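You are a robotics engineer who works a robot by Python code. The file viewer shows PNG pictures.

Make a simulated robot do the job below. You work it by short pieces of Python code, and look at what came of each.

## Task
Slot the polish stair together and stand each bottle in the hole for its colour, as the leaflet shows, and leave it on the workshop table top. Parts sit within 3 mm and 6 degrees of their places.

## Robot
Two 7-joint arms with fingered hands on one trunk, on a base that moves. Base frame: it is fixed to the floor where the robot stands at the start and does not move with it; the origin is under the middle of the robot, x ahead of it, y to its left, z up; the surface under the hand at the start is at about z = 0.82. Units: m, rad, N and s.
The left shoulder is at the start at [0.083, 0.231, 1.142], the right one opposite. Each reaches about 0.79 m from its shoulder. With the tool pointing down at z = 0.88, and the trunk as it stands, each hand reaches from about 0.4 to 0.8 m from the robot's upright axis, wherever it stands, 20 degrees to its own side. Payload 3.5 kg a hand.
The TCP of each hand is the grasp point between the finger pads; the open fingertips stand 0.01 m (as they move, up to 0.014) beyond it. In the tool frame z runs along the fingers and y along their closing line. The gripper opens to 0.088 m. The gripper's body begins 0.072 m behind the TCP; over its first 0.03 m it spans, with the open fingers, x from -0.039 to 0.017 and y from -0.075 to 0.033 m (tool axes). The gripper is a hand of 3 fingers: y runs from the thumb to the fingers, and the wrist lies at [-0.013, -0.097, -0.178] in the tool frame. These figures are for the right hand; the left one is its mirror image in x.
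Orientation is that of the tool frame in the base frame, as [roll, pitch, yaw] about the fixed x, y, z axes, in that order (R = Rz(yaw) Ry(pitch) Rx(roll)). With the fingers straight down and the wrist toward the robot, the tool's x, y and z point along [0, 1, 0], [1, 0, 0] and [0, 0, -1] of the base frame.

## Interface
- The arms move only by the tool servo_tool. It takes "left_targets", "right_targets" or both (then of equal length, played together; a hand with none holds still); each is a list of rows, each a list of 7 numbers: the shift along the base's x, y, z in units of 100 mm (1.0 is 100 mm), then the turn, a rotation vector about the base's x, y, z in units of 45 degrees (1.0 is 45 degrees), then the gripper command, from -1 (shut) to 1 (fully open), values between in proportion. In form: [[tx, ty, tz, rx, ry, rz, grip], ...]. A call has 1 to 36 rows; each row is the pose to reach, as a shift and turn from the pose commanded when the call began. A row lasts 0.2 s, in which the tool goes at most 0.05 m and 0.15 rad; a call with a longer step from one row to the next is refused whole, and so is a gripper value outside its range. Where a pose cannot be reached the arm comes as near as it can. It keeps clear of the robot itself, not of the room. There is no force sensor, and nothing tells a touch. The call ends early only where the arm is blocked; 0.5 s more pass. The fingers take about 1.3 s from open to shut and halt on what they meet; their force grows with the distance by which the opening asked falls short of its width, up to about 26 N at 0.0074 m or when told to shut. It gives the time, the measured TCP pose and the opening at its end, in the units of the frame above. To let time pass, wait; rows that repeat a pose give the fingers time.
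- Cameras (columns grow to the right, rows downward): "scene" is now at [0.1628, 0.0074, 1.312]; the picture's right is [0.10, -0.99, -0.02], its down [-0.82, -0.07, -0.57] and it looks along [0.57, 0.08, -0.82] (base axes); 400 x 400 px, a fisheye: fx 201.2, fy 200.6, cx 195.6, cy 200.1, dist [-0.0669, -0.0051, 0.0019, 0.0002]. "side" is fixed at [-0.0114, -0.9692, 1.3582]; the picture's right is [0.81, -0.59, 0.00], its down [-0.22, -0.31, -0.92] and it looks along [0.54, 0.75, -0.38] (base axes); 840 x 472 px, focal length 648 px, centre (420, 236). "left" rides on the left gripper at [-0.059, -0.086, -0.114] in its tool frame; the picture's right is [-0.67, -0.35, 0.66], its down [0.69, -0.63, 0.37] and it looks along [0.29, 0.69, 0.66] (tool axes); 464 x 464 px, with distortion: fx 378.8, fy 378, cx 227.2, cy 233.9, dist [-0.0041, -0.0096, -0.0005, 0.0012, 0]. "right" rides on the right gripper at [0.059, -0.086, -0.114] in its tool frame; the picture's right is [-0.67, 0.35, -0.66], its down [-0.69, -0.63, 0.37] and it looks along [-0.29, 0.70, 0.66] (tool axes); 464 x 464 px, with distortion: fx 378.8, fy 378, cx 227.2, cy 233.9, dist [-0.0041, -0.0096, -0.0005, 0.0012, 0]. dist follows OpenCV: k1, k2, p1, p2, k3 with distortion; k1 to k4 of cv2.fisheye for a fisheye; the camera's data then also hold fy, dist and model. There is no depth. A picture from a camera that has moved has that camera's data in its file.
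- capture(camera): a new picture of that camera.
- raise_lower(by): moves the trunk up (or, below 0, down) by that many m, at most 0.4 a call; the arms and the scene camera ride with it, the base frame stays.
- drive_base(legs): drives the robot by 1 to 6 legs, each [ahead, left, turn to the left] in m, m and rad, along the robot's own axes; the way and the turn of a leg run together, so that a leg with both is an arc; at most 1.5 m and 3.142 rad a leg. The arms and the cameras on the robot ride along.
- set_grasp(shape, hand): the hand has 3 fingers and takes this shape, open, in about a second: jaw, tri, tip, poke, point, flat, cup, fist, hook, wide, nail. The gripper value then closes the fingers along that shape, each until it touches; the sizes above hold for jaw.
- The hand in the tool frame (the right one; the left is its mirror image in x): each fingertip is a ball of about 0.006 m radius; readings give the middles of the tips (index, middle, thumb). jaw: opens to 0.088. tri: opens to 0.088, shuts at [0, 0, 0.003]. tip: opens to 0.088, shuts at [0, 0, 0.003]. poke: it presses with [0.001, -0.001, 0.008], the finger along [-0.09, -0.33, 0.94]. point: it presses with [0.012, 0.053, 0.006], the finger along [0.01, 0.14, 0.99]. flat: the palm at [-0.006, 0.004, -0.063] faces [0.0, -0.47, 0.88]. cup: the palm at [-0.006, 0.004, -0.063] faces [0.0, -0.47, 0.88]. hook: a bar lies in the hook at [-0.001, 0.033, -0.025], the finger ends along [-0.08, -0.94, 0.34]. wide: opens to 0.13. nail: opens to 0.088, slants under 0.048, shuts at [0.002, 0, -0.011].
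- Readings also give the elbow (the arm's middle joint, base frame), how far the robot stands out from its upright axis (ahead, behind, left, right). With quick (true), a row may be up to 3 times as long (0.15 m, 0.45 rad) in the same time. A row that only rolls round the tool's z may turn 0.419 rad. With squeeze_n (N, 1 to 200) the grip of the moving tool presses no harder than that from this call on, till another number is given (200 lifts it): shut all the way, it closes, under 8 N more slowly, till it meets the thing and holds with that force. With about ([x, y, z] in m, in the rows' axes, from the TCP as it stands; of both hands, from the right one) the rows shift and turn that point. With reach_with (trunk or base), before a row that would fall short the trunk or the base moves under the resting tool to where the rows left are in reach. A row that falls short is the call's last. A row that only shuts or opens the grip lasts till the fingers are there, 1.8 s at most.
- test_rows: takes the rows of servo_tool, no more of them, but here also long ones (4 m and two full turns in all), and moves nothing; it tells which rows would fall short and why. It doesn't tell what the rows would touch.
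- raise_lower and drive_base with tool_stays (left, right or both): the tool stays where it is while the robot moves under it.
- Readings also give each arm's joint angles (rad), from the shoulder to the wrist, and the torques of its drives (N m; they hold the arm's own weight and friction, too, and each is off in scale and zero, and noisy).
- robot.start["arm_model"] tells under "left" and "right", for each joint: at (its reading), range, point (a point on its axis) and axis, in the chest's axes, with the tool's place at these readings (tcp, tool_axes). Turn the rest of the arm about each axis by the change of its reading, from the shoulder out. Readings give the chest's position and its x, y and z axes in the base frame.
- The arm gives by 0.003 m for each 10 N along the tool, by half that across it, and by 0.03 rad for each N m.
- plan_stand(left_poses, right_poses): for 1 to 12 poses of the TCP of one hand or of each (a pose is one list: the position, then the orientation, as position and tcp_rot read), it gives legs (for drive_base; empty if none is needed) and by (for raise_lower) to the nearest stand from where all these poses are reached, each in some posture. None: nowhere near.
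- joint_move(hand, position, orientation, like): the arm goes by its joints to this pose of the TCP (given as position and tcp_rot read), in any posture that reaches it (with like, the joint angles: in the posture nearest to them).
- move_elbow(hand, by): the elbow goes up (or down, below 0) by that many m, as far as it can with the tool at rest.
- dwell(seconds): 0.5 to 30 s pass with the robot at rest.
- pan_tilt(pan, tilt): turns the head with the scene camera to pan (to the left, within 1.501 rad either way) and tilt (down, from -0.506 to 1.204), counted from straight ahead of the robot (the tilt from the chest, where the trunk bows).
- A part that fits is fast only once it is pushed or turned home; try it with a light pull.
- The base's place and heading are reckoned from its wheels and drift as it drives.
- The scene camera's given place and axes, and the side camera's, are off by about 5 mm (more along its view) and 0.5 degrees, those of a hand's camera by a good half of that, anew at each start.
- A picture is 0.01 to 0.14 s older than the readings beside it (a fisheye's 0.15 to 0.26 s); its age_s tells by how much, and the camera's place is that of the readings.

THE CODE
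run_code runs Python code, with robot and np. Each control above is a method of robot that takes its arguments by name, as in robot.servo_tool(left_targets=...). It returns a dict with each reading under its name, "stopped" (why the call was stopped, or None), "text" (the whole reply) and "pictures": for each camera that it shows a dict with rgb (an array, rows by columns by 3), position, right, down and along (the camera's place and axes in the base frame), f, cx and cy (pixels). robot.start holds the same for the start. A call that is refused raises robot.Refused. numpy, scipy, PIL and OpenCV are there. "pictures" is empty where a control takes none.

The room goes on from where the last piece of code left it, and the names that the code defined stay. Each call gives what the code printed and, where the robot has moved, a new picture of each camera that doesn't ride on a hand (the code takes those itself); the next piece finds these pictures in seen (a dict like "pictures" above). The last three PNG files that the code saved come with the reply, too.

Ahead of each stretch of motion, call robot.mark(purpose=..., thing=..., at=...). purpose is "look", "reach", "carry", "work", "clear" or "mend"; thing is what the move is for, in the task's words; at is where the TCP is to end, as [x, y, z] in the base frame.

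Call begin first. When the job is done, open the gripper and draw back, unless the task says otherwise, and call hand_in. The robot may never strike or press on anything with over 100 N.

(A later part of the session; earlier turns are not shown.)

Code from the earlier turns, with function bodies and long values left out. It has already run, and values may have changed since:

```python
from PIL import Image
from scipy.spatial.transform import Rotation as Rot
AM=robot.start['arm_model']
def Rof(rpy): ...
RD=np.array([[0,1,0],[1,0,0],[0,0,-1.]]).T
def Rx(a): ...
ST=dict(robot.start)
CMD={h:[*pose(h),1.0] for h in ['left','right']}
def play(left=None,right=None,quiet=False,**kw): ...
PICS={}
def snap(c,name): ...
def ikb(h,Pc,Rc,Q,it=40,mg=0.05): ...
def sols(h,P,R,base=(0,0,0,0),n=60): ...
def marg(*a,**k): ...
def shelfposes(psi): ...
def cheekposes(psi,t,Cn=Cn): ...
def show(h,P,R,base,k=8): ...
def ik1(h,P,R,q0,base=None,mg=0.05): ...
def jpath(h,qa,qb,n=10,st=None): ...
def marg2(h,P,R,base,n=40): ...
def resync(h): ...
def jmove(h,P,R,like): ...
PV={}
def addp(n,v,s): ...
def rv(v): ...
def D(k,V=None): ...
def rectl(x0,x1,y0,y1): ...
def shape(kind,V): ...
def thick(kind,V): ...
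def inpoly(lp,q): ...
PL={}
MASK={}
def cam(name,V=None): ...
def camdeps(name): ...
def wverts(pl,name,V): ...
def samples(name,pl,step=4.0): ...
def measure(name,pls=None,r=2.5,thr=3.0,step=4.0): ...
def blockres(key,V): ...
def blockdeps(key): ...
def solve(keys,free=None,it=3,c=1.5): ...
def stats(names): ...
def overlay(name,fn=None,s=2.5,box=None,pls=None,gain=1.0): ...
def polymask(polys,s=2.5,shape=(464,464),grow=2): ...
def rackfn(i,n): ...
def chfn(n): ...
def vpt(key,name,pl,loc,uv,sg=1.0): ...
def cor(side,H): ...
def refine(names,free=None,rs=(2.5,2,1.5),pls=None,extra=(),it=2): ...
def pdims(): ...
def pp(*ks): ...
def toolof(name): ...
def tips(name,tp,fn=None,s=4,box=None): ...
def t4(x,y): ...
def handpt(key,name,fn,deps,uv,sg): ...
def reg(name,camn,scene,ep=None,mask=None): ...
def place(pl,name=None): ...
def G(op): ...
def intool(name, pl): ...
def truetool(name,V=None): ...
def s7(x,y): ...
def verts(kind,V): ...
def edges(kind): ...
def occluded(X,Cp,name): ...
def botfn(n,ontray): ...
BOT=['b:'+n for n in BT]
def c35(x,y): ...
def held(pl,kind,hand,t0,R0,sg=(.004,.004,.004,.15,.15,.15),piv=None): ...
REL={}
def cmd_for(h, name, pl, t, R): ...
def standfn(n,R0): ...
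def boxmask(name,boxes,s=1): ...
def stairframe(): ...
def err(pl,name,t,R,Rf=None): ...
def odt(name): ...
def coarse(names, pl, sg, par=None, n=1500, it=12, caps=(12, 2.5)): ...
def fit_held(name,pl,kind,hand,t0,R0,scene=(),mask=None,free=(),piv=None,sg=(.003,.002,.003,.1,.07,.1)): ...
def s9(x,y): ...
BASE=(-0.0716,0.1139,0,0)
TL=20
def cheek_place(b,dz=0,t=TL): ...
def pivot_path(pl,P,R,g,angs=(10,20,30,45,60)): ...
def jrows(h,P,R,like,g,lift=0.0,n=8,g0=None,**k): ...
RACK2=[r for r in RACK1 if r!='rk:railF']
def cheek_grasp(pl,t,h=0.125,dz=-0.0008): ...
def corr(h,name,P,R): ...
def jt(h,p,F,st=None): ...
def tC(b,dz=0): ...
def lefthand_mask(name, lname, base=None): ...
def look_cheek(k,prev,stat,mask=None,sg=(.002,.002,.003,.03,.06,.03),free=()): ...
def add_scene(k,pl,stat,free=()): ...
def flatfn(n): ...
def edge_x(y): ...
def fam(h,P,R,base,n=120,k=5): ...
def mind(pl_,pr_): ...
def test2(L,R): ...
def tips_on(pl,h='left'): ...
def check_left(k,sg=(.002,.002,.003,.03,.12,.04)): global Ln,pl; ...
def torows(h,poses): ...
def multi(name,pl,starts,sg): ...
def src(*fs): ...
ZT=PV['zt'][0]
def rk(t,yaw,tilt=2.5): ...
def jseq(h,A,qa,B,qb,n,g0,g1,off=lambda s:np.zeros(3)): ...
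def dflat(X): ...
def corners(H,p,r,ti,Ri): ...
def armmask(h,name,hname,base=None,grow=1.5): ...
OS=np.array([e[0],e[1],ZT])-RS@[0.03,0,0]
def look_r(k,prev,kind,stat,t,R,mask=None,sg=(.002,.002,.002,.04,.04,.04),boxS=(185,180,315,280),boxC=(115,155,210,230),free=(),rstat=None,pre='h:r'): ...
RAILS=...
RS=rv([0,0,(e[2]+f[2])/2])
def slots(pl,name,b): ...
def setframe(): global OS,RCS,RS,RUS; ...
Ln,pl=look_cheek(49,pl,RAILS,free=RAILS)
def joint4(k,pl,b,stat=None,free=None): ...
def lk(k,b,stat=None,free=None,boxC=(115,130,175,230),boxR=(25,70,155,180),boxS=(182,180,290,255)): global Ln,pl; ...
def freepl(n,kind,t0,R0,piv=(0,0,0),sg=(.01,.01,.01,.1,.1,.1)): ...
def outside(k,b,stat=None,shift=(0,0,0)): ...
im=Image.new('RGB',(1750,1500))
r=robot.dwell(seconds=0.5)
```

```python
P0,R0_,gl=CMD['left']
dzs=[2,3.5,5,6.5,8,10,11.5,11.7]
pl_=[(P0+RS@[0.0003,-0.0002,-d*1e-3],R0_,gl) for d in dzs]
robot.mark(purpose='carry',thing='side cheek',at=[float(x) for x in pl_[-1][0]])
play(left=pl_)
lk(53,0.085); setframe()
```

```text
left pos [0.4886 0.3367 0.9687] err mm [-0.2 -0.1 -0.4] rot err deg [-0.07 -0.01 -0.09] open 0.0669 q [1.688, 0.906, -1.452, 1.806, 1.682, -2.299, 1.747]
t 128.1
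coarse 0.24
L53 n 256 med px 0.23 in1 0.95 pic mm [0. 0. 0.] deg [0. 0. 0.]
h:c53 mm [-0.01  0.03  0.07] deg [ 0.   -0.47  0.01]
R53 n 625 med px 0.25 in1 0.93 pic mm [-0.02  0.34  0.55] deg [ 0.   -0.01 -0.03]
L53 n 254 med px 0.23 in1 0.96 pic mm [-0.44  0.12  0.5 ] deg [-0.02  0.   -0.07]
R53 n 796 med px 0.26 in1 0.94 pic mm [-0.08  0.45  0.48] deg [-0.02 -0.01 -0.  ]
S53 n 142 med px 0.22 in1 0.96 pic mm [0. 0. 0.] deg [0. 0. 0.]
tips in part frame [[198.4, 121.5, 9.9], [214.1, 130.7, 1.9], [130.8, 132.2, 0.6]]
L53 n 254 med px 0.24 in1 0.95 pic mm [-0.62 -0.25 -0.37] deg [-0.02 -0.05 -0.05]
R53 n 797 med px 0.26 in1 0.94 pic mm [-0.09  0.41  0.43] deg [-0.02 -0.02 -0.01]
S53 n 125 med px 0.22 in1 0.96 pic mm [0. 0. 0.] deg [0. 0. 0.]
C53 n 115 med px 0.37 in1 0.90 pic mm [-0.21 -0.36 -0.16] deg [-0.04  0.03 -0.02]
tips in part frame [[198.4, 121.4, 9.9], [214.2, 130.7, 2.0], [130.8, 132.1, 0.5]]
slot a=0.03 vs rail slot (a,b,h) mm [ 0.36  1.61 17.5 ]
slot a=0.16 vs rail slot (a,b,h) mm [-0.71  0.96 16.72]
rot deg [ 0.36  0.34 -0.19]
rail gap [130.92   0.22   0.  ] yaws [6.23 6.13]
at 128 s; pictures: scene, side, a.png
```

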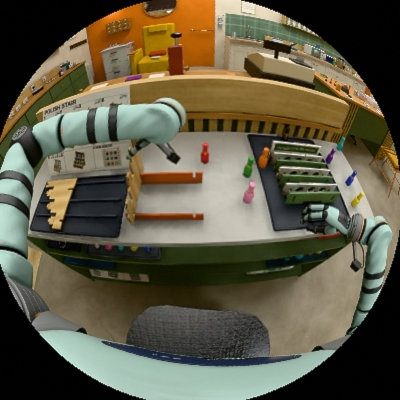

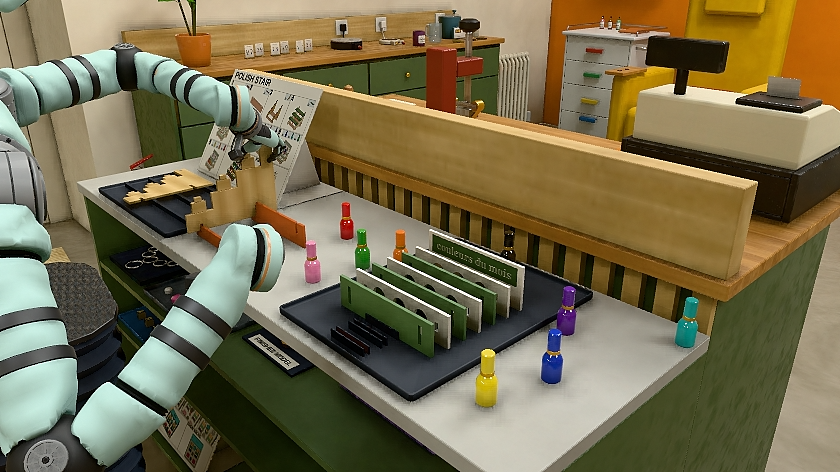

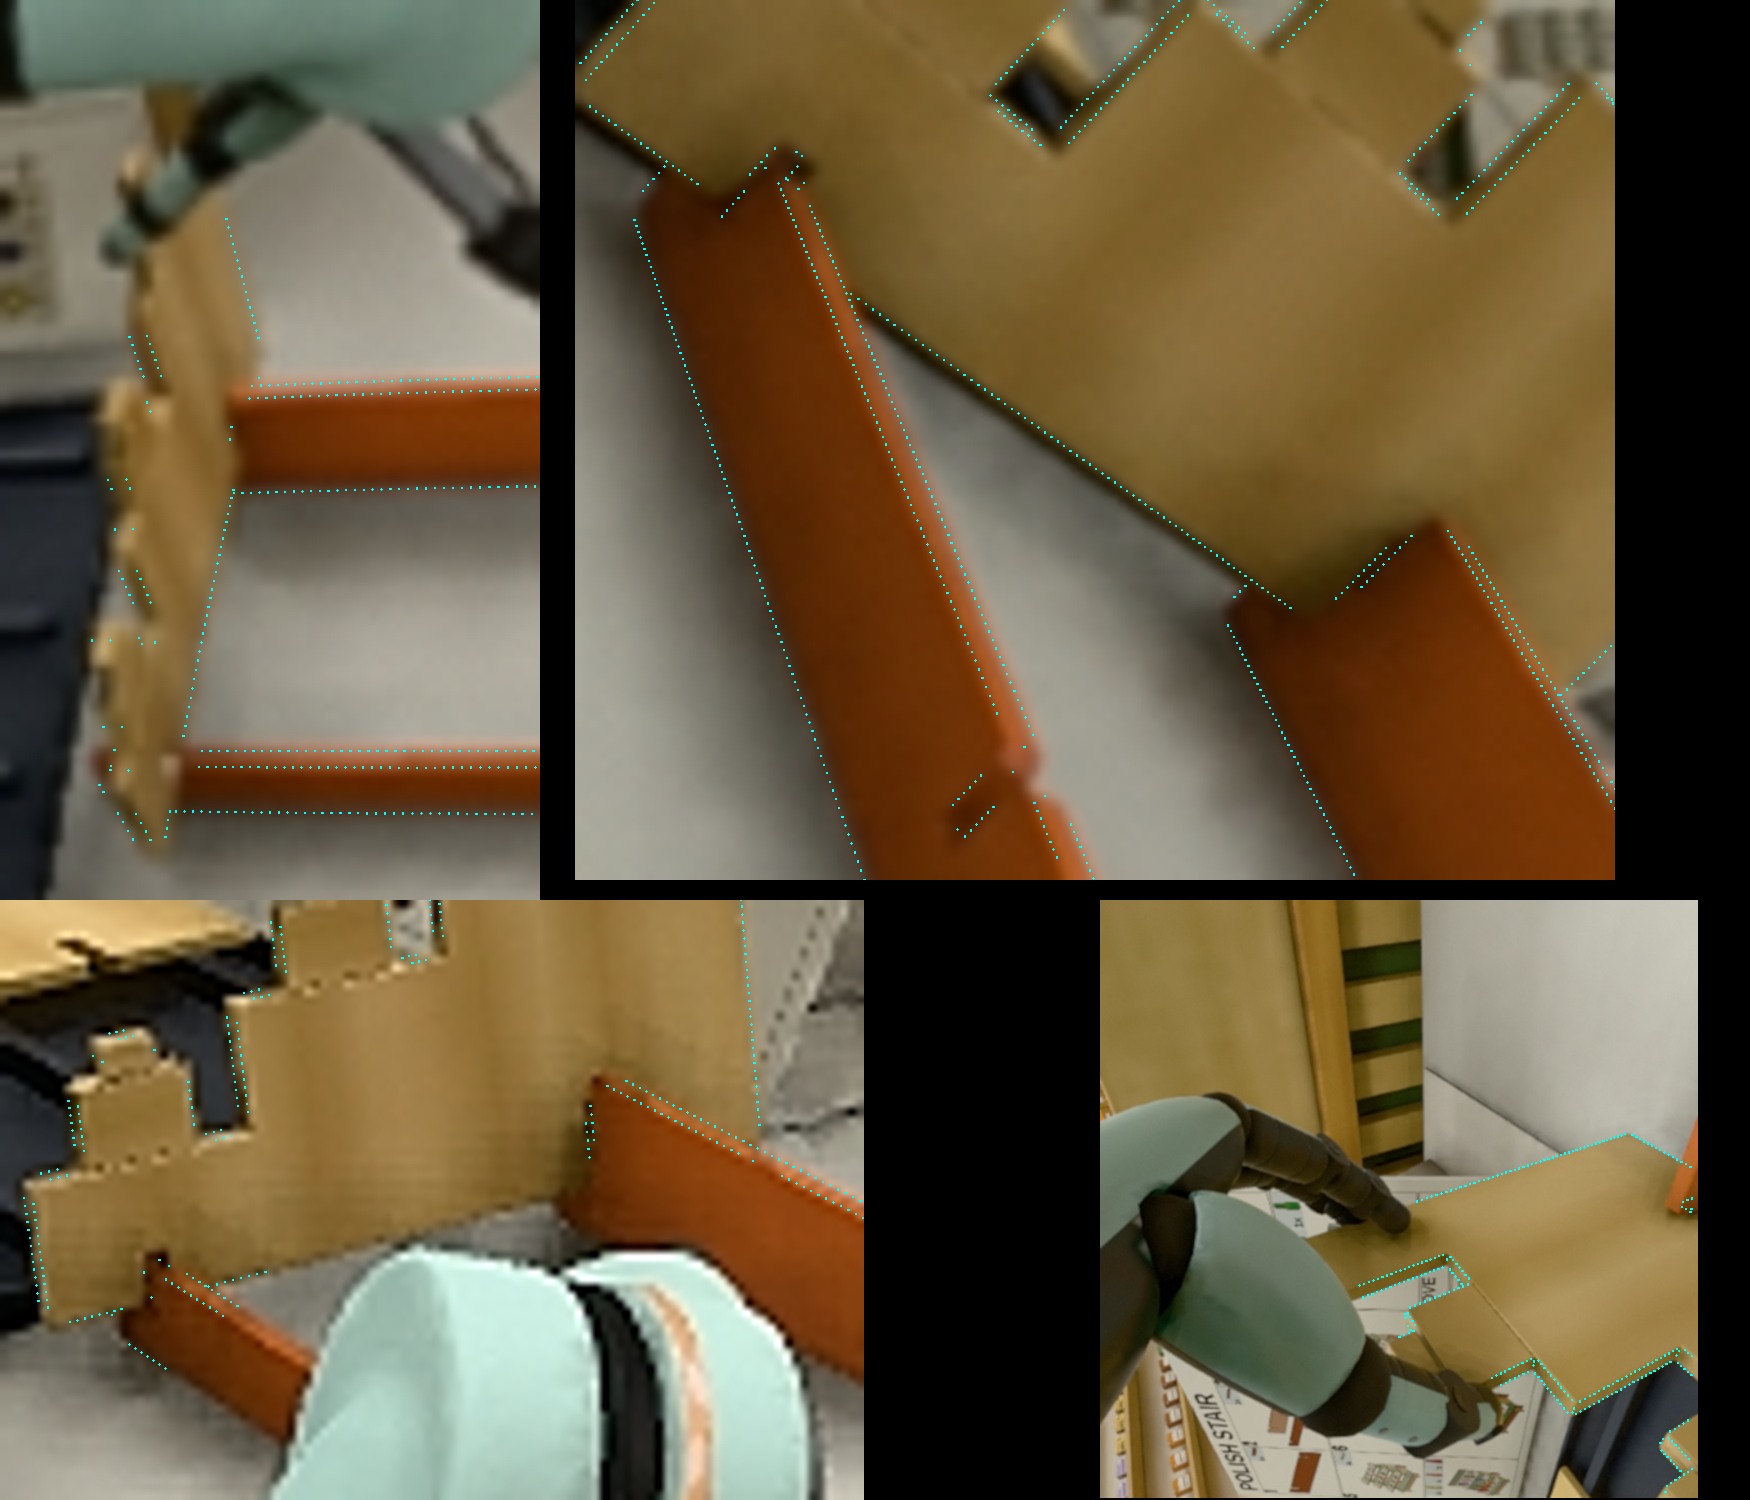

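```python
P0,R0_,gl=CMD['left']
dzs=[1.5,3,4.5,6,8,10.5,13,15.5,17.5,19,19.2]
pl_=[(P0+RS@[0,-0.0008*min(1,d/3),-d*1e-3],R0_,gl) for d in dzs]
robot.mark(purpose='work',thing='side cheek',at=[float(x) for x in pl_[-1][0]])
play(left=pl_)
lk(54,0.085,boxR=(20,75,155,185)); setframe(); print(ST['left_joint torques'],PICS['L53']['st']['left_joint torques'])
```

```text
left pos [0.4874 0.3358 0.951 ] err mm [-1.5 -0.2  1.1] rot err deg [ 0.15 -0.15  0.08] open 0.0668 q [1.656, 0.89, -1.466, 1.801, 1.639, -2.279, 1.758]
t 130.4
coarse 0.27
L54 n 247 med px 0.23 in1 0.97 pic mm [0. 0. 0.] deg [0. 0. 0.]
h:c54 mm [ 0.8  -0.21 -0.49] deg [-0.17  0.08  0.11]
R54 n 614 med px 0.27 in1 0.92 pic mm [-0.03  0.33  0.52] deg [-0.02 -0.02 -0.03]
L54 n 247 med px 0.23 in1 0.97 pic mm [0.68 0.07 0.24] deg [ 0.02 -0.03  0.03]
R54 n 769 med px 0.24 in1 0.92 pic mm [0.05 0.24 0.49] deg [-0.   -0.02 -0.05]
S54 n 120 med px 0.23 in1 0.89 pic mm [0. 0. 0.] deg [0. 0. 0.]
tips in part frame [[198.7, 121.4, 9.8], [213.4, 129.8, 1.5], [130.9, 131.2, 0.9]]
L54 n 247 med px 0.22 in1 0.97 pic mm [ 0.72 -0.11 -0.08] deg [ 0.02 -0.04  0.03]
R54 n 770 med px 0.25 in1 0.92 pic mm [0.   0.24 0.5 ] deg [-0.   -0.02 -0.04]
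S54 n 113 med px 0.24 in1 0.89 pic mm [0. 0. 0.] deg [0. 0. 0.]
C54 n 112 med px 0.35 in1 0.91 pic mm [-0.06 -0.42  0.01] deg [-0.05  0.   -0.03]
tips in part frame [[198.7, 121.4, 9.8], [213.4, 129.8, 1.5], [130.9, 131.2, 0.9]]
slot a=0.03 vs rail slot (a,b,h) mm [-0.61 -0.43  0.19]
slot a=0.16 vs rail slot (a,b,h) mm [-0.29 -0.62 -0.11]
rot deg [ 0.32  0.13 -0.29]
rail gap [130.32  -1.5    0.  ] yaws [6.41 6.84]
[13.39, 2.94, 5.0, -0.35, -0.23, -0.01, 0.14] [15.47, 4.34, 5.76, -0.15, -0.5, -0.4, 0.13]
at 130 s; pictures: scene, side, a.png
```

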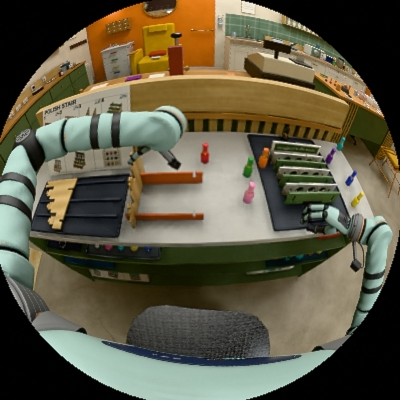

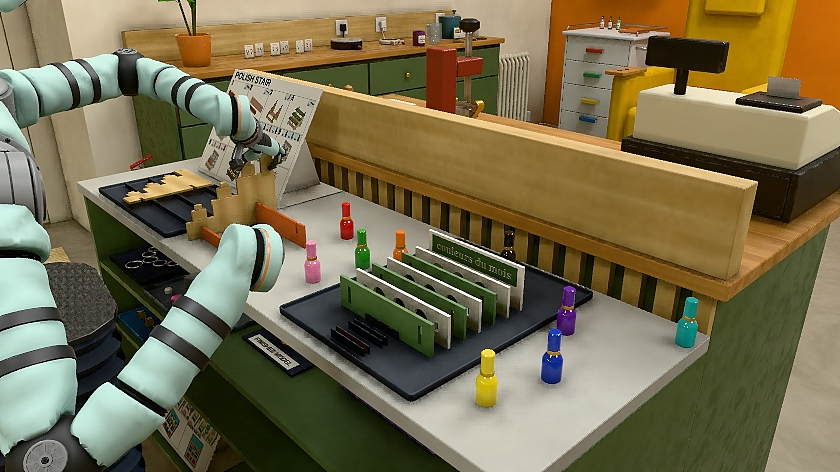

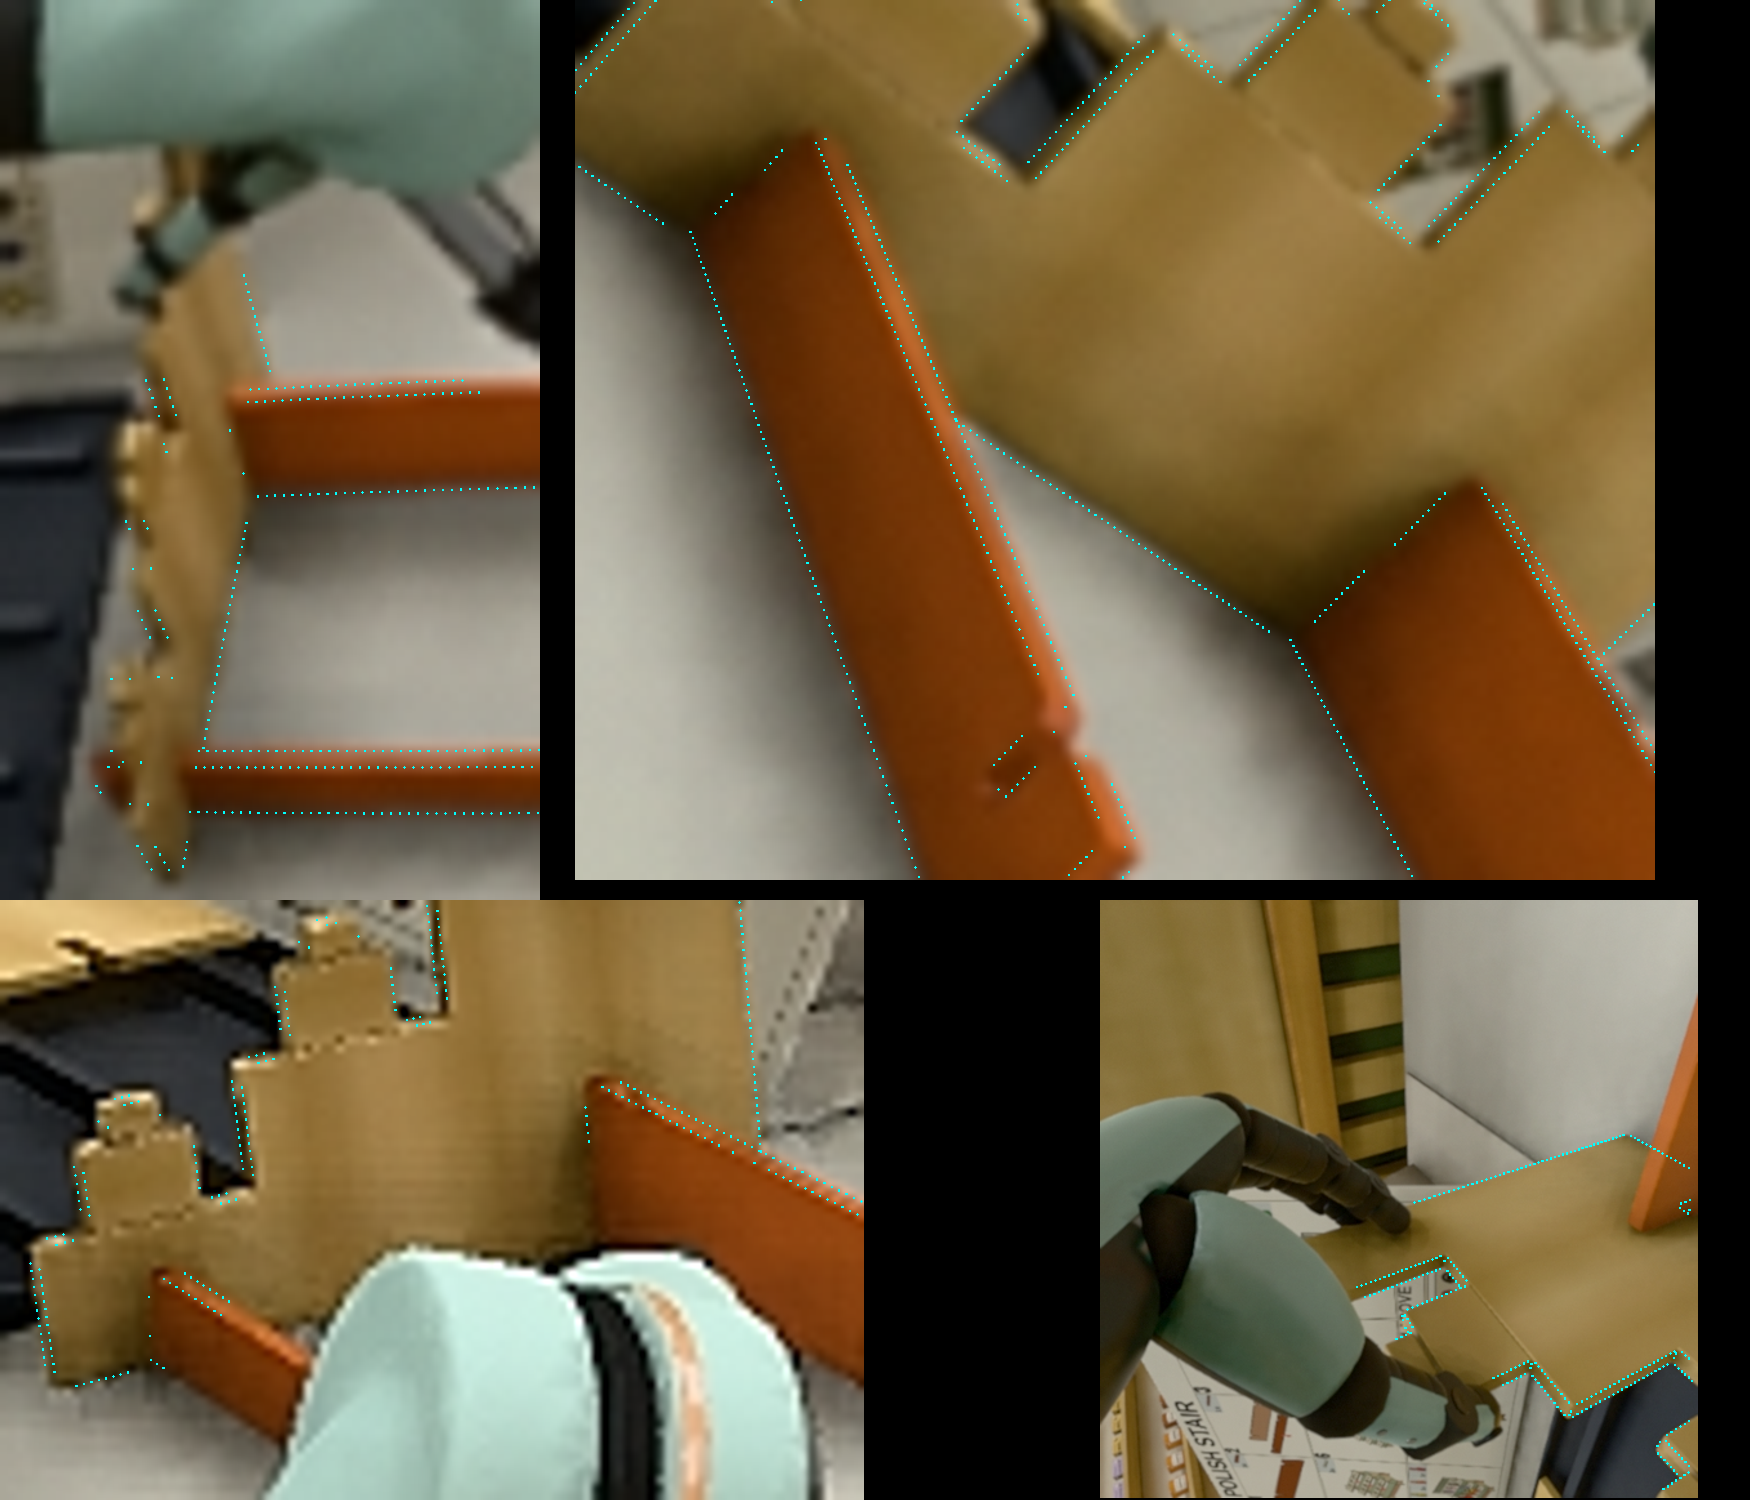

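```python
P0,R0_,gl=CMD['left']
robot.mark(purpose='work',thing='side cheek',at=[float(x) for x in P0])
play(left=[(P0+[0,0,-0.0025],R0_,gl),(P0+[0,0,-0.003],R0_,gl)])
tq=np.array(ST['left_joint torques']); print(tq, jt('left',CMD['left'][0],[0,0,10.]).round(2))
snap('right','R55a')
play(left=[(P0+[0,0,0.002],R0_,gl),(P0+[0,0,0.0055],R0_,gl),(P0+[0,0,0.0057],R0_,gl)])
print(ST['left_joint torques'])
lk(55,0.085,boxR=(20,75,155,185),free=())
```

```text
left pos [0.4887 0.3355 0.9493] err mm [-0.2 -0.5  2.4] rot err deg [ 0.14 -0.23  0.11] open 0.0687 q [1.655, 0.883, -1.466, 1.792, 1.634, -2.278, 1.756]
t 131.1
[12.63  2.54  4.   -0.44  0.01  0.38  0.24] [-4.74 -1.39 -2.49  0.38  1.17  1.31  0.15]
left pos [0.4893 0.3364 0.9551] err mm [ 0.4  0.4 -0.5] rot err deg [-0.02 -0.05  0.04] open 0.0666 q [1.665, 0.894, -1.463, 1.803, 1.651, -2.281, 1.752]
t 132.1
[15.75, 4.03, 5.86, 0.12, -0.44, -0.46, 0.13]
coarse 0.25
L55 n 255 med px 0.23 in1 0.96 pic mm [0. 0. 0.] deg [0. 0. 0.]
h:c55 mm [-1.07  0.3   0.26] deg [-0.47  0.9  -1.05]
R55 n 615 med px 0.30 in1 0.97 pic mm [-0.03  0.28  1.31] deg [ 0.08 -0.    0.04]
L55 n 255 med px 0.22 in1 0.96 pic mm [ 1.24 -0.99  0.53] deg [ 0.02 -0.04  0.1 ]
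R55 n 781 med px 0.31 in1 0.93 pic mm [0.07 0.36 1.21] deg [0.05 0.02 0.03]
S55 n 124 med px 0.30 in1 0.93 pic mm [0. 0. 0.] deg [0. 0. 0.]
tips in part frame [[198.3, 121.8, 9.5], [213.7, 130.4, 1.5], [132.0, 132.0, 0.1]]
L55 n 255 med px 0.22 in1 0.96 pic mm [ 1.55 -0.96  0.94] deg [ 0.01 -0.05  0.08]
R55 n 783 med px 0.30 in1 0.94 pic mm [0.03 0.38 1.17] deg [0.05 0.01 0.03]
S55 n 114 med px 0.31 in1 0.93 pic mm [0. 0. 0.] deg [0. 0. 0.]
C55 n 117 med px 0.45 in1 0.76 pic mm [ 0.2   0.09 -0.  ] deg [ 0.01 -0.03  0.  ]
tips in part frame [[198.3, 121.8, 9.5], [213.7, 130.4, 1.5], [132.0, 132.0, 0.2]]
slot a=0.03 vs rail slot (a,b,h) mm [ 2.75  0.21 -0.2 ]
slot a=0.16 vs rail slot (a,b,h) mm [3.05 0.57 1.77]
rot deg [ 1.05 -0.87 -0.49]
at 132 s; pictures: scene, side, a.png
```

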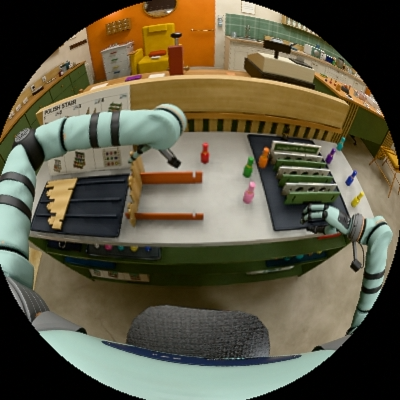

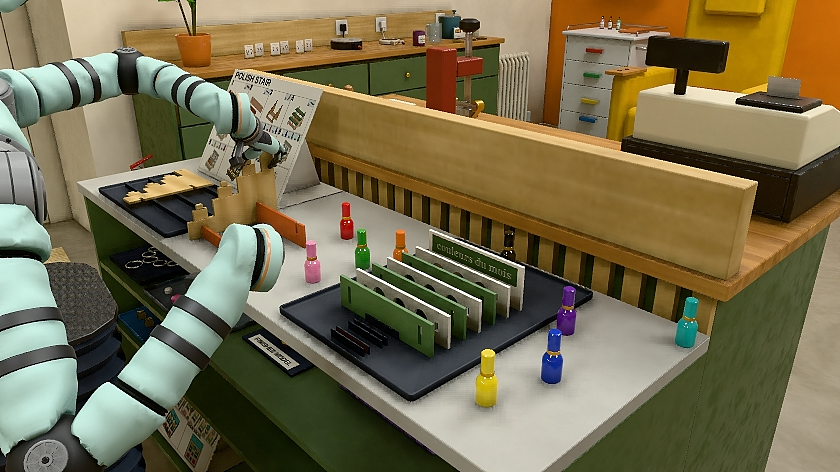

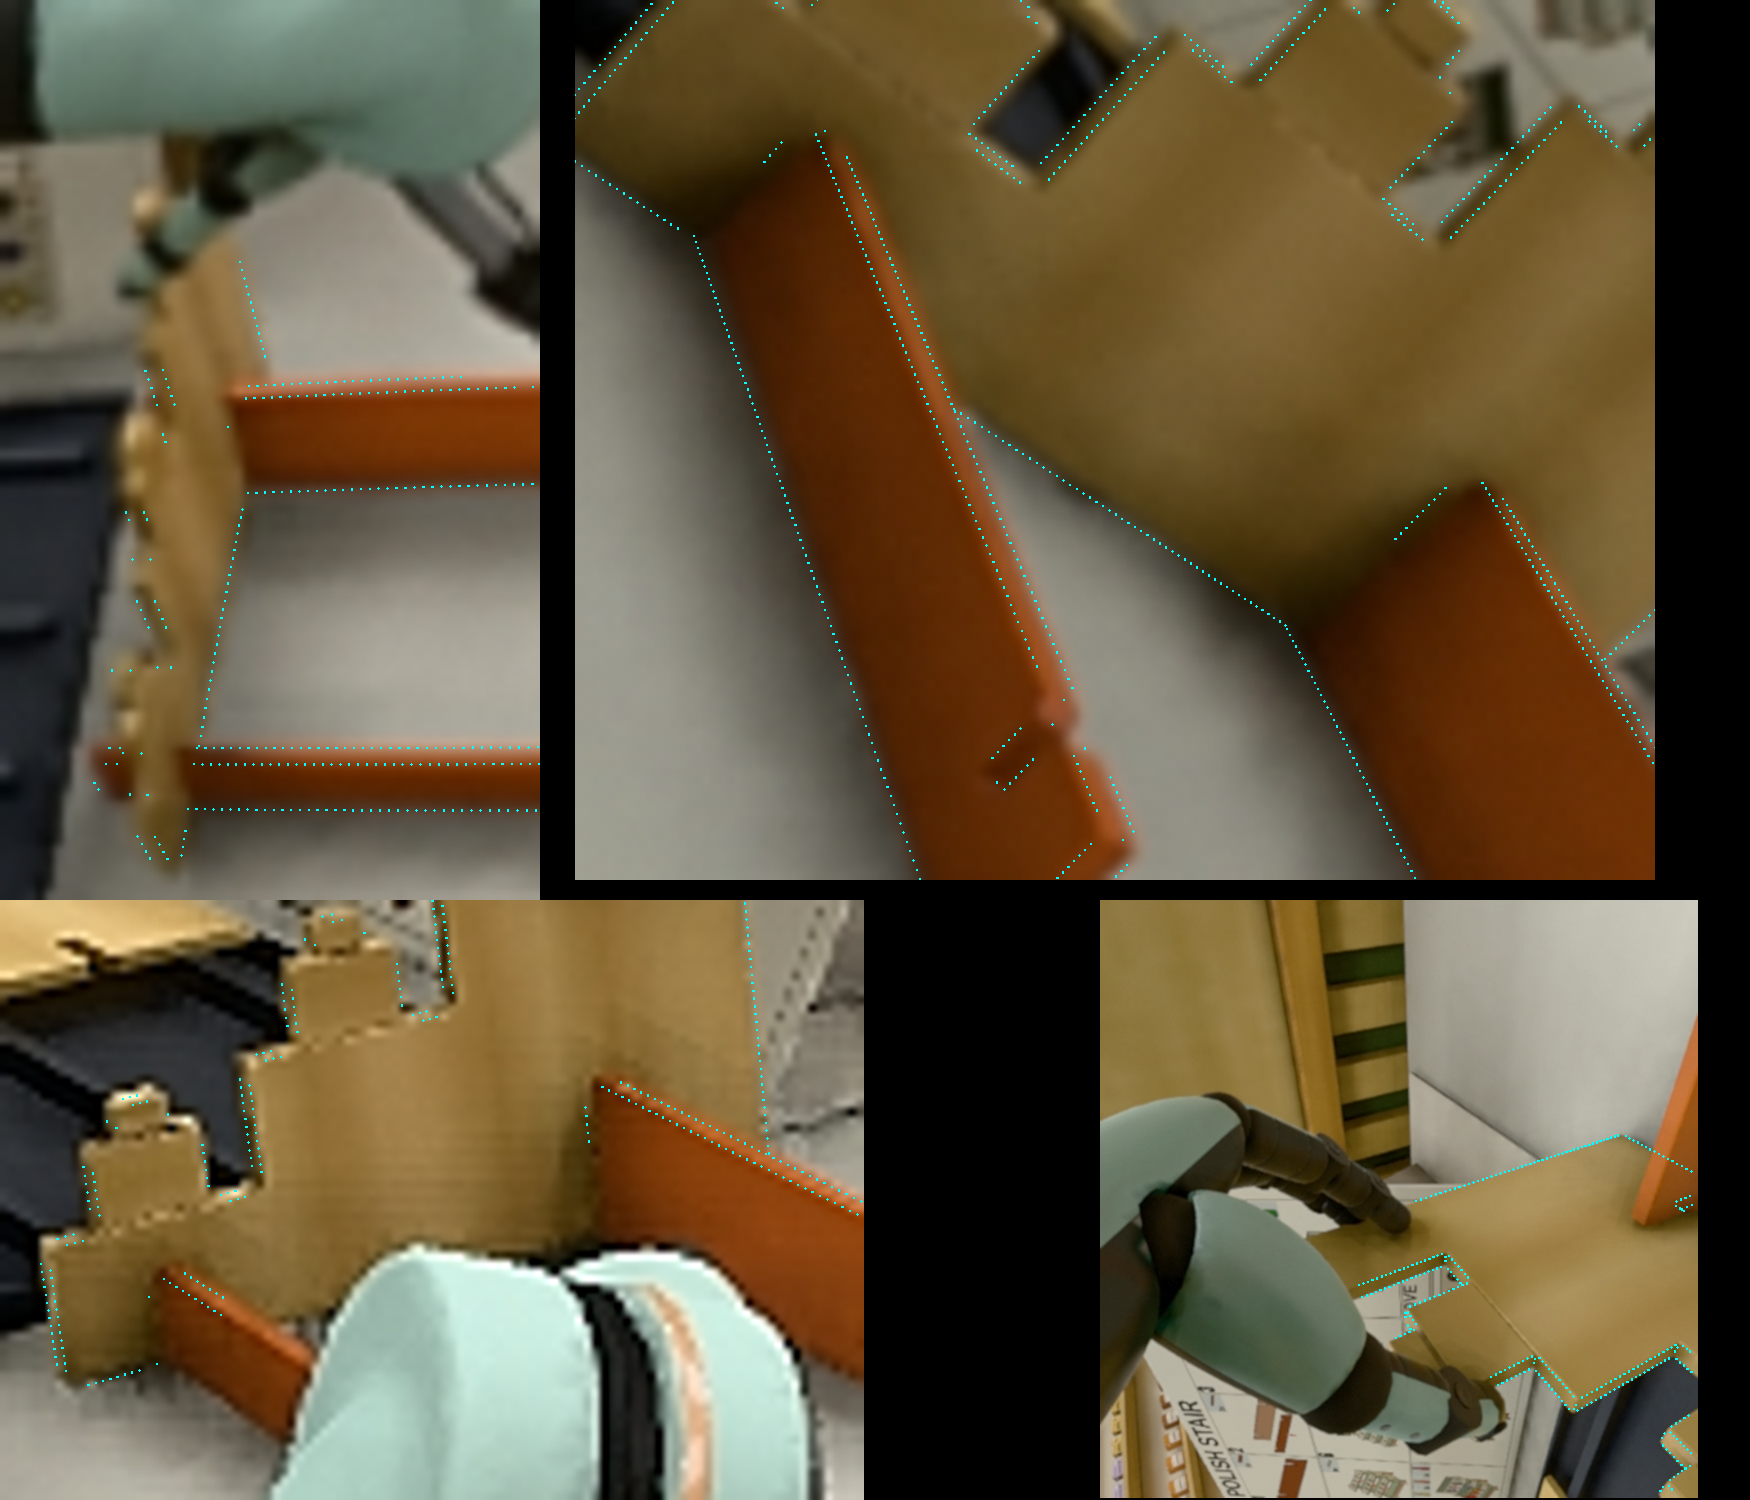

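```python
robot.mark(purpose='work',thing='side cheek',at=[float(x) for x in P0])
play(left=[(P0+[0,0,0.002],R0_,gl),(P0+[0,0,0.0],R0_,gl),(P0+[0,0,-0.0002],R0_,gl)])
lk(56,0.085,boxR=(20,75,155,185)); setframe(); print(ST['left_joint torques'])
t_,R_=place(pl,Ln); print('cheek yaw',np.degrees(np.arctan2(R_[1,0],R_[0,0])))
print('right slots',((place(RAILS[1])[0]+place(RAILS[1])[1]@[-0.085,0,0]-place(RAILS[0])[0]-place(RAILS[0])[1]@[-0.085,0,0])@RS*1e3).round(2))
```

```text
left pos [0.4881 0.3377 0.9508] err mm [-0.8  1.7  1.1] rot err deg [0.12 0.14 0.19] open 0.0668 q [1.656, 0.888, -1.464, 1.796, 1.639, -2.276, 1.751]
t 132.8
coarse 0.28
L56 n 254 med px 0.22 in1 0.95 pic mm [0. 0. 0.] deg [0. 0. 0.]
h:c56 mm [ 1.18  0.08 -0.4 ] deg [ 0.17 -0.71  1.02]
R56 n 614 med px 0.30 in1 0.96 pic mm [0.03 0.34 1.36] deg [ 0.06 -0.01  0.03]
L56 n 255 med px 0.20 in1 0.95 pic mm [1.48 0.59 0.33] deg [ 0.05 -0.04  0.03]
R56 n 778 med px 0.27 in1 0.93 pic mm [0.15 0.14 0.71] deg [ 0.04  0.01 -0.03]
S56 n 122 med px 0.24 in1 0.91 pic mm [0. 0. 0.] deg [0. 0. 0.]
tips in part frame [[198.2, 121.1, 9.7], [214.2, 130.7, 2.7], [132.2, 130.4, 0.7]]
L56 n 255 med px 0.20 in1 0.95 pic mm [1.52 0.52 0.14] deg [ 0.07 -0.06  0.04]
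R56 n 775 med px 0.27 in1 0.95 pic mm [0.07 0.17 0.66] deg [ 0.03 -0.   -0.02]
S56 n 113 med px 0.23 in1 0.92 pic mm [0. 0. 0.] deg [0. 0. 0.]
C56 n 114 med px 0.38 in1 0.80 pic mm [ 0.03 -0.08 -0.11] deg [-0.02 -0.01 -0.01]
tips in part frame [[198.2, 121.1, 9.7], [214.2, 130.7, 2.7], [132.2, 130.4, 0.6]]
slot a=0.03 vs rail slot (a,b,h) mm [-0.93 -0.14  0.04]
slot a=0.16 vs rail slot (a,b,h) mm [-0.26 -0.81 -0.14]
rot deg [ 0.52  0.08 -0.83]
rail gap [130.31   0.35   0.  ] yaws [5.6  6.27]
[14.46, 2.98, 5.0, -0.25, -0.24, -0.13, 0.19]
cheek yaw 5.795754666510497
right slots [131.31   0.35   0.  ]
at 133 s; pictures: scene, side, a.png
```

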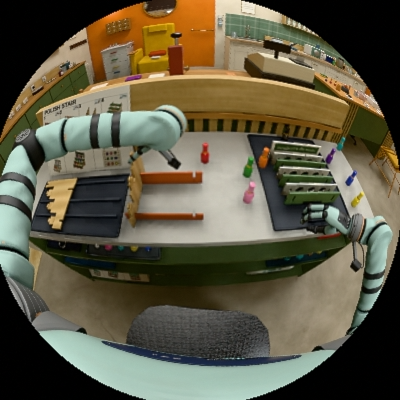

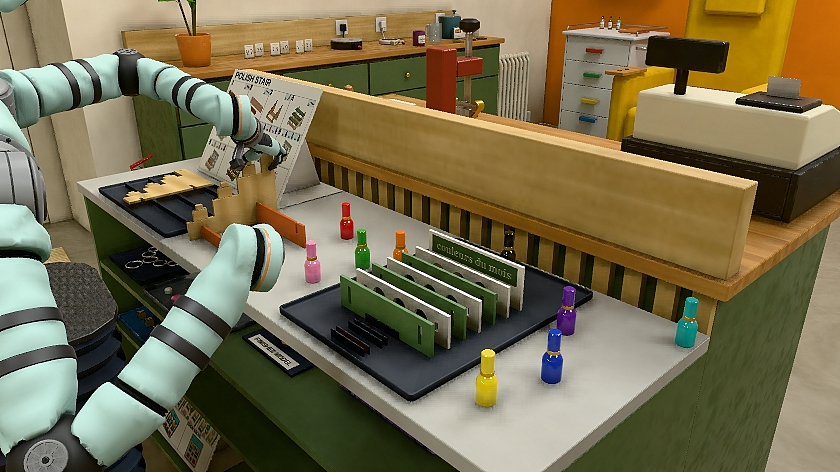

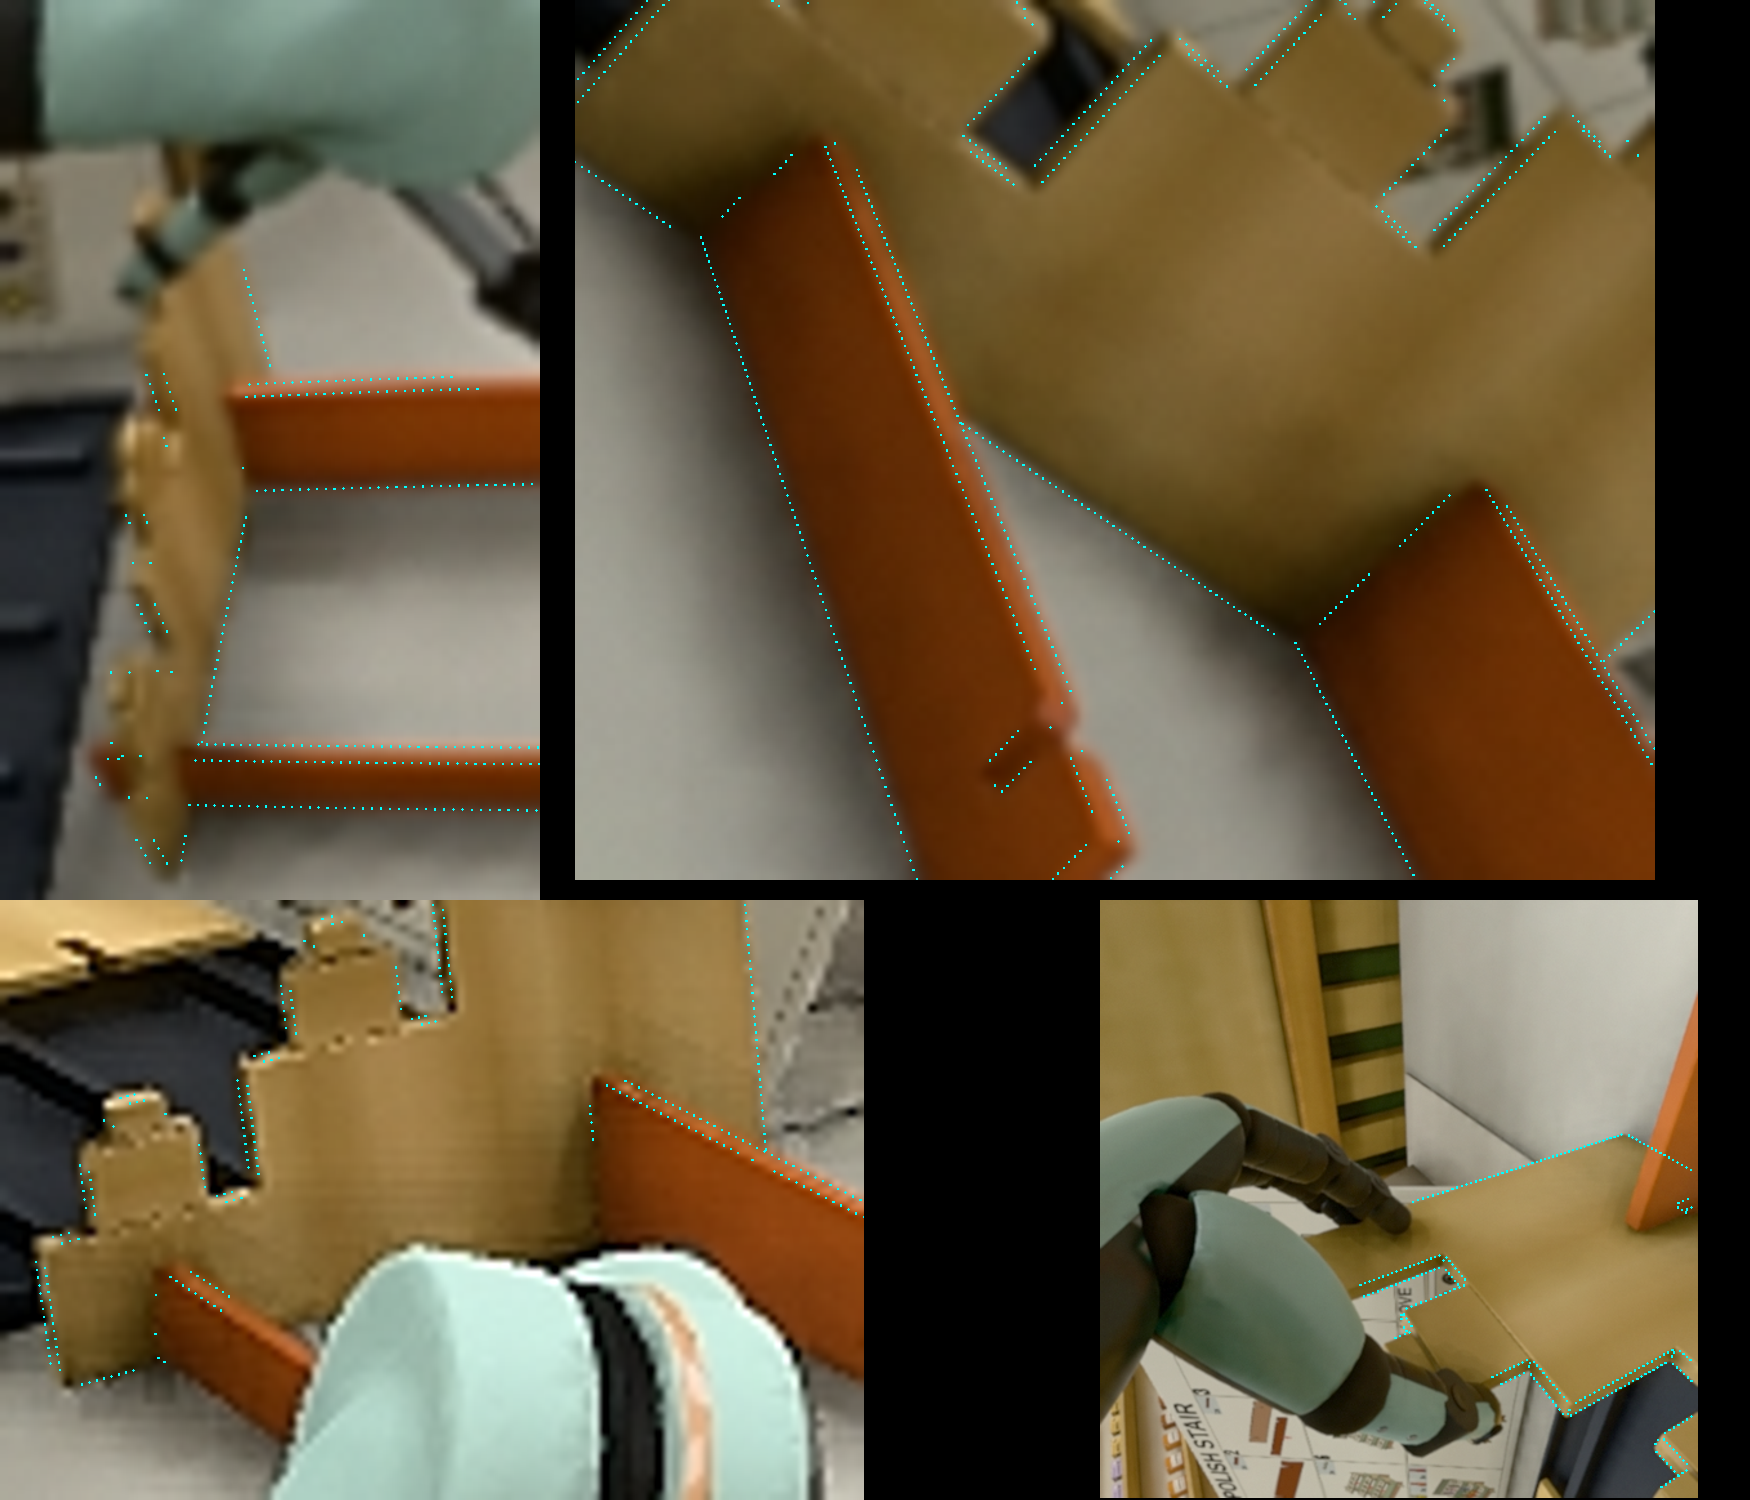

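```python
for k in (17,18,56):
    t_,R_=REL['h:c%d'%k](PV); print(k,'tilt',np.degrees(np.arctan2(-R_[2,1],-R_[2,2])).round(1))
print(TL,place('tr:c1'),place('tr:c2'))
def cheek_place(b,dz=0,t=20): return OS+RS@[0.1725,b,0.124+dz],RS@Rx(90-t)@RD
pk=np.r_[PV['b:pink'][:2],0]
for t in (10,15,20,25):
    P,R=cheek_place(-0.085,0,t); c=P+R@np.array([-.063,-.094,-.122]); w=P+R@[.013,-.097,-.178]
    print(t,'TCP',P.round(3),'cam',c.round(3),'h',round(c[2]-ZT,3),'to pink',np.linalg.norm((c-pk)[:2]).round(3),'wrist',w.round(3))
    q,e=ik1('left',P,R,ST['left_joint angles']); print('  ',q.round(2),round(e,4)); fam('left',P,R,BASE)
print(ST['left_joint angles'],np.round(AM['left']['range'],2).tolist())
for n in ('L14','L15','L16','L17','L18'): st=PICS[n]['st']; print(n,st['time'],st['left_position'],np.degrees(Rot.from_matrix(Rof(st['left_tcp_rot'])@RD.T).as_rotvec()).round(1),st['left_opening'],st['left_joint angles'])
```

```text
17 tilt 12.0
18 tilt 34.4
56 tilt 44.7
20 (array([0.2916, 0.3832, 0.8411]), array([[ 0.9923, -0.1238,  0.    ],
       [ 0.1238,  0.9923,  0.    ],
       [ 0.    ,  0.    ,  1.    ]])) (array([0.2669, 0.5819, 0.8411]), array([[ 0.9924, -0.1234,  0.    ],
       [ 0.1234,  0.9924,  0.    ],
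       [ 0.    ,  0.    ,  1.    ]]))
10 TCP [0.511 0.175 0.945] cam [0.432 0.035 0.904] h 0.083 to pink 0.032 wrist [ 0.433 -0.007  0.989]
   [ 1.69 -0.03 -1.64  0.73  1.66 -2.73  1.73] 0.0
    [ 1.24 -0.35 -0.23  0.71 -0.52 -2.24  0.82] m 0.05 elbow [0.29 0.07 0.98] wrist [ 0.5  -0.12  0.99]
    [ 1.27 -0.26 -0.47  0.71 -0.14 -2.4   0.96] m 0.14 elbow [0.31 0.09 0.99] wrist [ 0.5  -0.12  0.99]
    [ 1.32 -0.19 -0.67  0.71  0.22 -2.54  1.13] m 0.21 elbow [0.32 0.1  1.  ] wrist [ 0.5  -0.12  0.99]
    [ 1.46 -0.08 -1.1   0.72  0.98 -2.79  1.52] m 0.07 elbow [0.34 0.11 1.03] wrist [ 0.5  -0.12  0.99]
    [ 1.69 -0.03 -1.64  0.72  1.64 -2.71  1.71] m 0.16 elbow [0.35 0.11 1.08] wrist [ 0.5  -0.12  0.99]
15 TCP [0.511 0.175 0.945] cam [0.432 0.032 0.916] h 0.095 to pink 0.029 wrist [ 0.432 -0.003  1.004]
   [ 1.71  0.02 -1.63  0.81  1.73 -2.72  1.8 ] 0.0
    [ 1.22 -0.35 -0.21  0.79 -0.48 -2.24  0.81] m 0.05 elbow [0.29 0.07 0.98] wrist [ 0.5  -0.12  1.  ]
    [ 1.24 -0.3  -0.34  0.79 -0.28 -2.33  0.9 ] m 0.1 elbow [0.3  0.08 0.98] wrist [ 0.5  -0.12  1.  ]
    [ 1.3  -0.19 -0.61  0.79  0.21 -2.54  1.13] m 0.22 elbow [0.32 0.1  0.99] wrist [ 0.5  -0.12  1.  ]
    [ 1.68  0.02 -1.55  0.8   1.65 -2.75  1.79] m 0.11 elbow [0.36 0.12 1.08] wrist [ 0.5  -0.12  1.  ]
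    [ 1.72  0.01 -1.65  0.8   1.72 -2.68  1.77] m 0.18 elbow [0.36 0.12 1.09] wrist [ 0.5  -0.12  1.  ]
    [ 2.07 -0.18 -2.51  0.79  2.28 -2.    1.5 ] m 0.05 elbow [0.33 0.05 1.15] wrist [ 0.5  -0.12  1.  ]
20 TCP [0.511 0.175 0.945] cam [0.432 0.03  0.928] h 0.107 to pink 0.027 wrist [0.432 0.003 1.018]
   [ 1.74  0.07 -1.62  0.89  1.76 -2.68  1.85] 0.0
    [ 1.2  -0.35 -0.19  0.86 -0.45 -2.23  0.81] m 0.05 elbow [0.29 0.08 0.98] wrist [ 0.5  -0.11  1.02]
    [ 1.25 -0.22 -0.46  0.86  0.02 -2.46  1.04] m 0.18 elbow [0.31 0.1  0.98] wrist [ 0.5  -0.11  1.02]
    [ 1.32 -0.12 -0.71  0.87  0.5  -2.67  1.3 ] m 0.19 elbow [0.33 0.12 1.  ] wrist [ 0.5  -0.11  1.02]
    [ 1.66  0.06 -1.47  0.88  1.66 -2.78  1.86] m 0.08 elbow [0.36 0.13 1.08] wrist [ 0.5  -0.11  1.02]
    [ 1.67  0.06 -1.49  0.88  1.67 -2.77  1.85] m 0.1 elbow [0.36 0.13 1.09] wrist [ 0.5  -0.11  1.02]
    [ 1.96 -0.   -2.09  0.88  2.01 -2.25  1.68] m 0.4 elbow [0.35 0.1  1.15] wrist [ 0.5  -0.11  1.02]
25 TCP [0.511 0.175 0.945] cam [0.432 0.029 0.94 ] h 0.118 to pink 0.027 wrist [0.431 0.01  1.032]
   [ 1.75  0.12 -1.59  0.96  1.78 -2.64  1.89] 0.0
    [ 1.19 -0.34 -0.18  0.93 -0.39 -2.24  0.82] m 0.06 elbow [0.29 0.08 0.97] wrist [ 0.5  -0.1   1.03]
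    [ 1.23 -0.23 -0.4   0.93 -0.   -2.44  1.02] m 0.17 elbow [0.31 0.1  0.98] wrist [ 0.5  -0.1   1.03]
    [ 1.29 -0.13 -0.62  0.94  0.43 -2.64  1.27] m 0.23 elbow [0.33 0.12 0.99] wrist [ 0.5  -0.1   1.03]
    [ 1.33 -0.08 -0.73  0.94  0.66 -2.74  1.42] m 0.13 elbow [0.33 0.13 1.  ] wrist [ 0.5  -0.1   1.03]
    [ 1.66  0.11 -1.42  0.95  1.67 -2.78  1.91] m 0.08 elbow [0.37 0.14 1.09] wrist [ 0.5  -0.1   1.03]
    [ 2.11 -0.04 -2.33  0.94  2.17 -1.96  1.61] m 0.24 elbow [0.34 0.08 1.18] wrist [ 0.5  -0.1   1.03]
[1.656, 0.888, -1.464, 1.796, 1.639, -2.276, 1.751] [[-1.15, 2.97], [-0.4, 2.57], [-2.57, 2.57], [0.03, 2.51], [-2.86, 2.86], [-2.86, 2.86], [-3.0, 3.0]]
L14 48.0 [0.4447, 0.527, 0.8444] [-11.7  -2.5   6.6] 0.0881 [0.806, 1.639, -1.035, 1.822, 1.293, -0.548, 1.054]
L15 48.0 [0.4447, 0.527, 0.8444] [-11.7  -2.5   6.6] 0.0881 [0.806, 1.639, -1.035, 1.822, 1.293, -0.548, 1.054]
L16 49.1 [0.4461, 0.5268, 0.843] [-11.5  -3.3   6.6] 0.0787 [0.798, 1.634, -1.031, 1.82, 1.258, -0.538, 1.073]
L17 50.0 [0.4464, 0.527, 0.8427] [-11.5  -3.3   6.6] 0.0746 [0.796, 1.637, -1.03, 1.822, 1.255, -0.534, 1.075]
L18 53.6 [0.4572, 0.4488, 0.9693] [56.3  1.7  5. ] 0.0744 [1.431, 1.14, -1.304, 2.021, 1.581, -2.601, 1.864]
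at 133 s; pictures: none, as the robot has not moved
```

```python
im=Image.new('RGB',(1860,930))
for i,n in enumerate(('L15','L17')): im.paste(Image.fromarray((255*(PICS[n]['rgb']/255.)**0.55).astype(np.uint8)).resize((928,928),Image.BICUBIC),(930*i,0))
im.save('a.png')
im=Image.new('RGB',(1860,930)); im.paste(Image.fromarray((255*(PICS['L13']['rgb']/255.)**0.55).astype(np.uint8)).resize((928,928),Image.BICUBIC),(0,0)); im.paste(Image.fromarray((255*(PICS['C56']['rgb']/255.)**0.55).astype(np.uint8)).crop((15,150,140,250)).resize((925,740),Image.BICUBIC),(930,0)); im.save('b.png')
print(PICS['L13']['st']['left_position'],PICS['L13']['st']['left_joint angles'],[ (n,PICS[n]['st']['left_fingertips']) for n in('L15','L16','L17')])
```

```text
[0.4476, 0.5287, 0.885] [0.895, 1.696, -1.025, 1.838, 1.525, -0.665, 0.963] [('L15', [[-0.0049, 0.0488, 0.0018], [0.0088, 0.0496, 0.0021], [0.001, -0.0502, 0.0012]]), ('L16', [[-0.0053, 0.0438, 0.004], [0.0088, 0.043, 0.0032], [-0.0001, -0.0437, 0.0033]]), ('L17', [[-0.0051, 0.0422, 0.004], [0.0082, 0.043, 0.0025], [0.0002, -0.0401, 0.0026]])]
at 133 s; pictures: a.png, b.png
```

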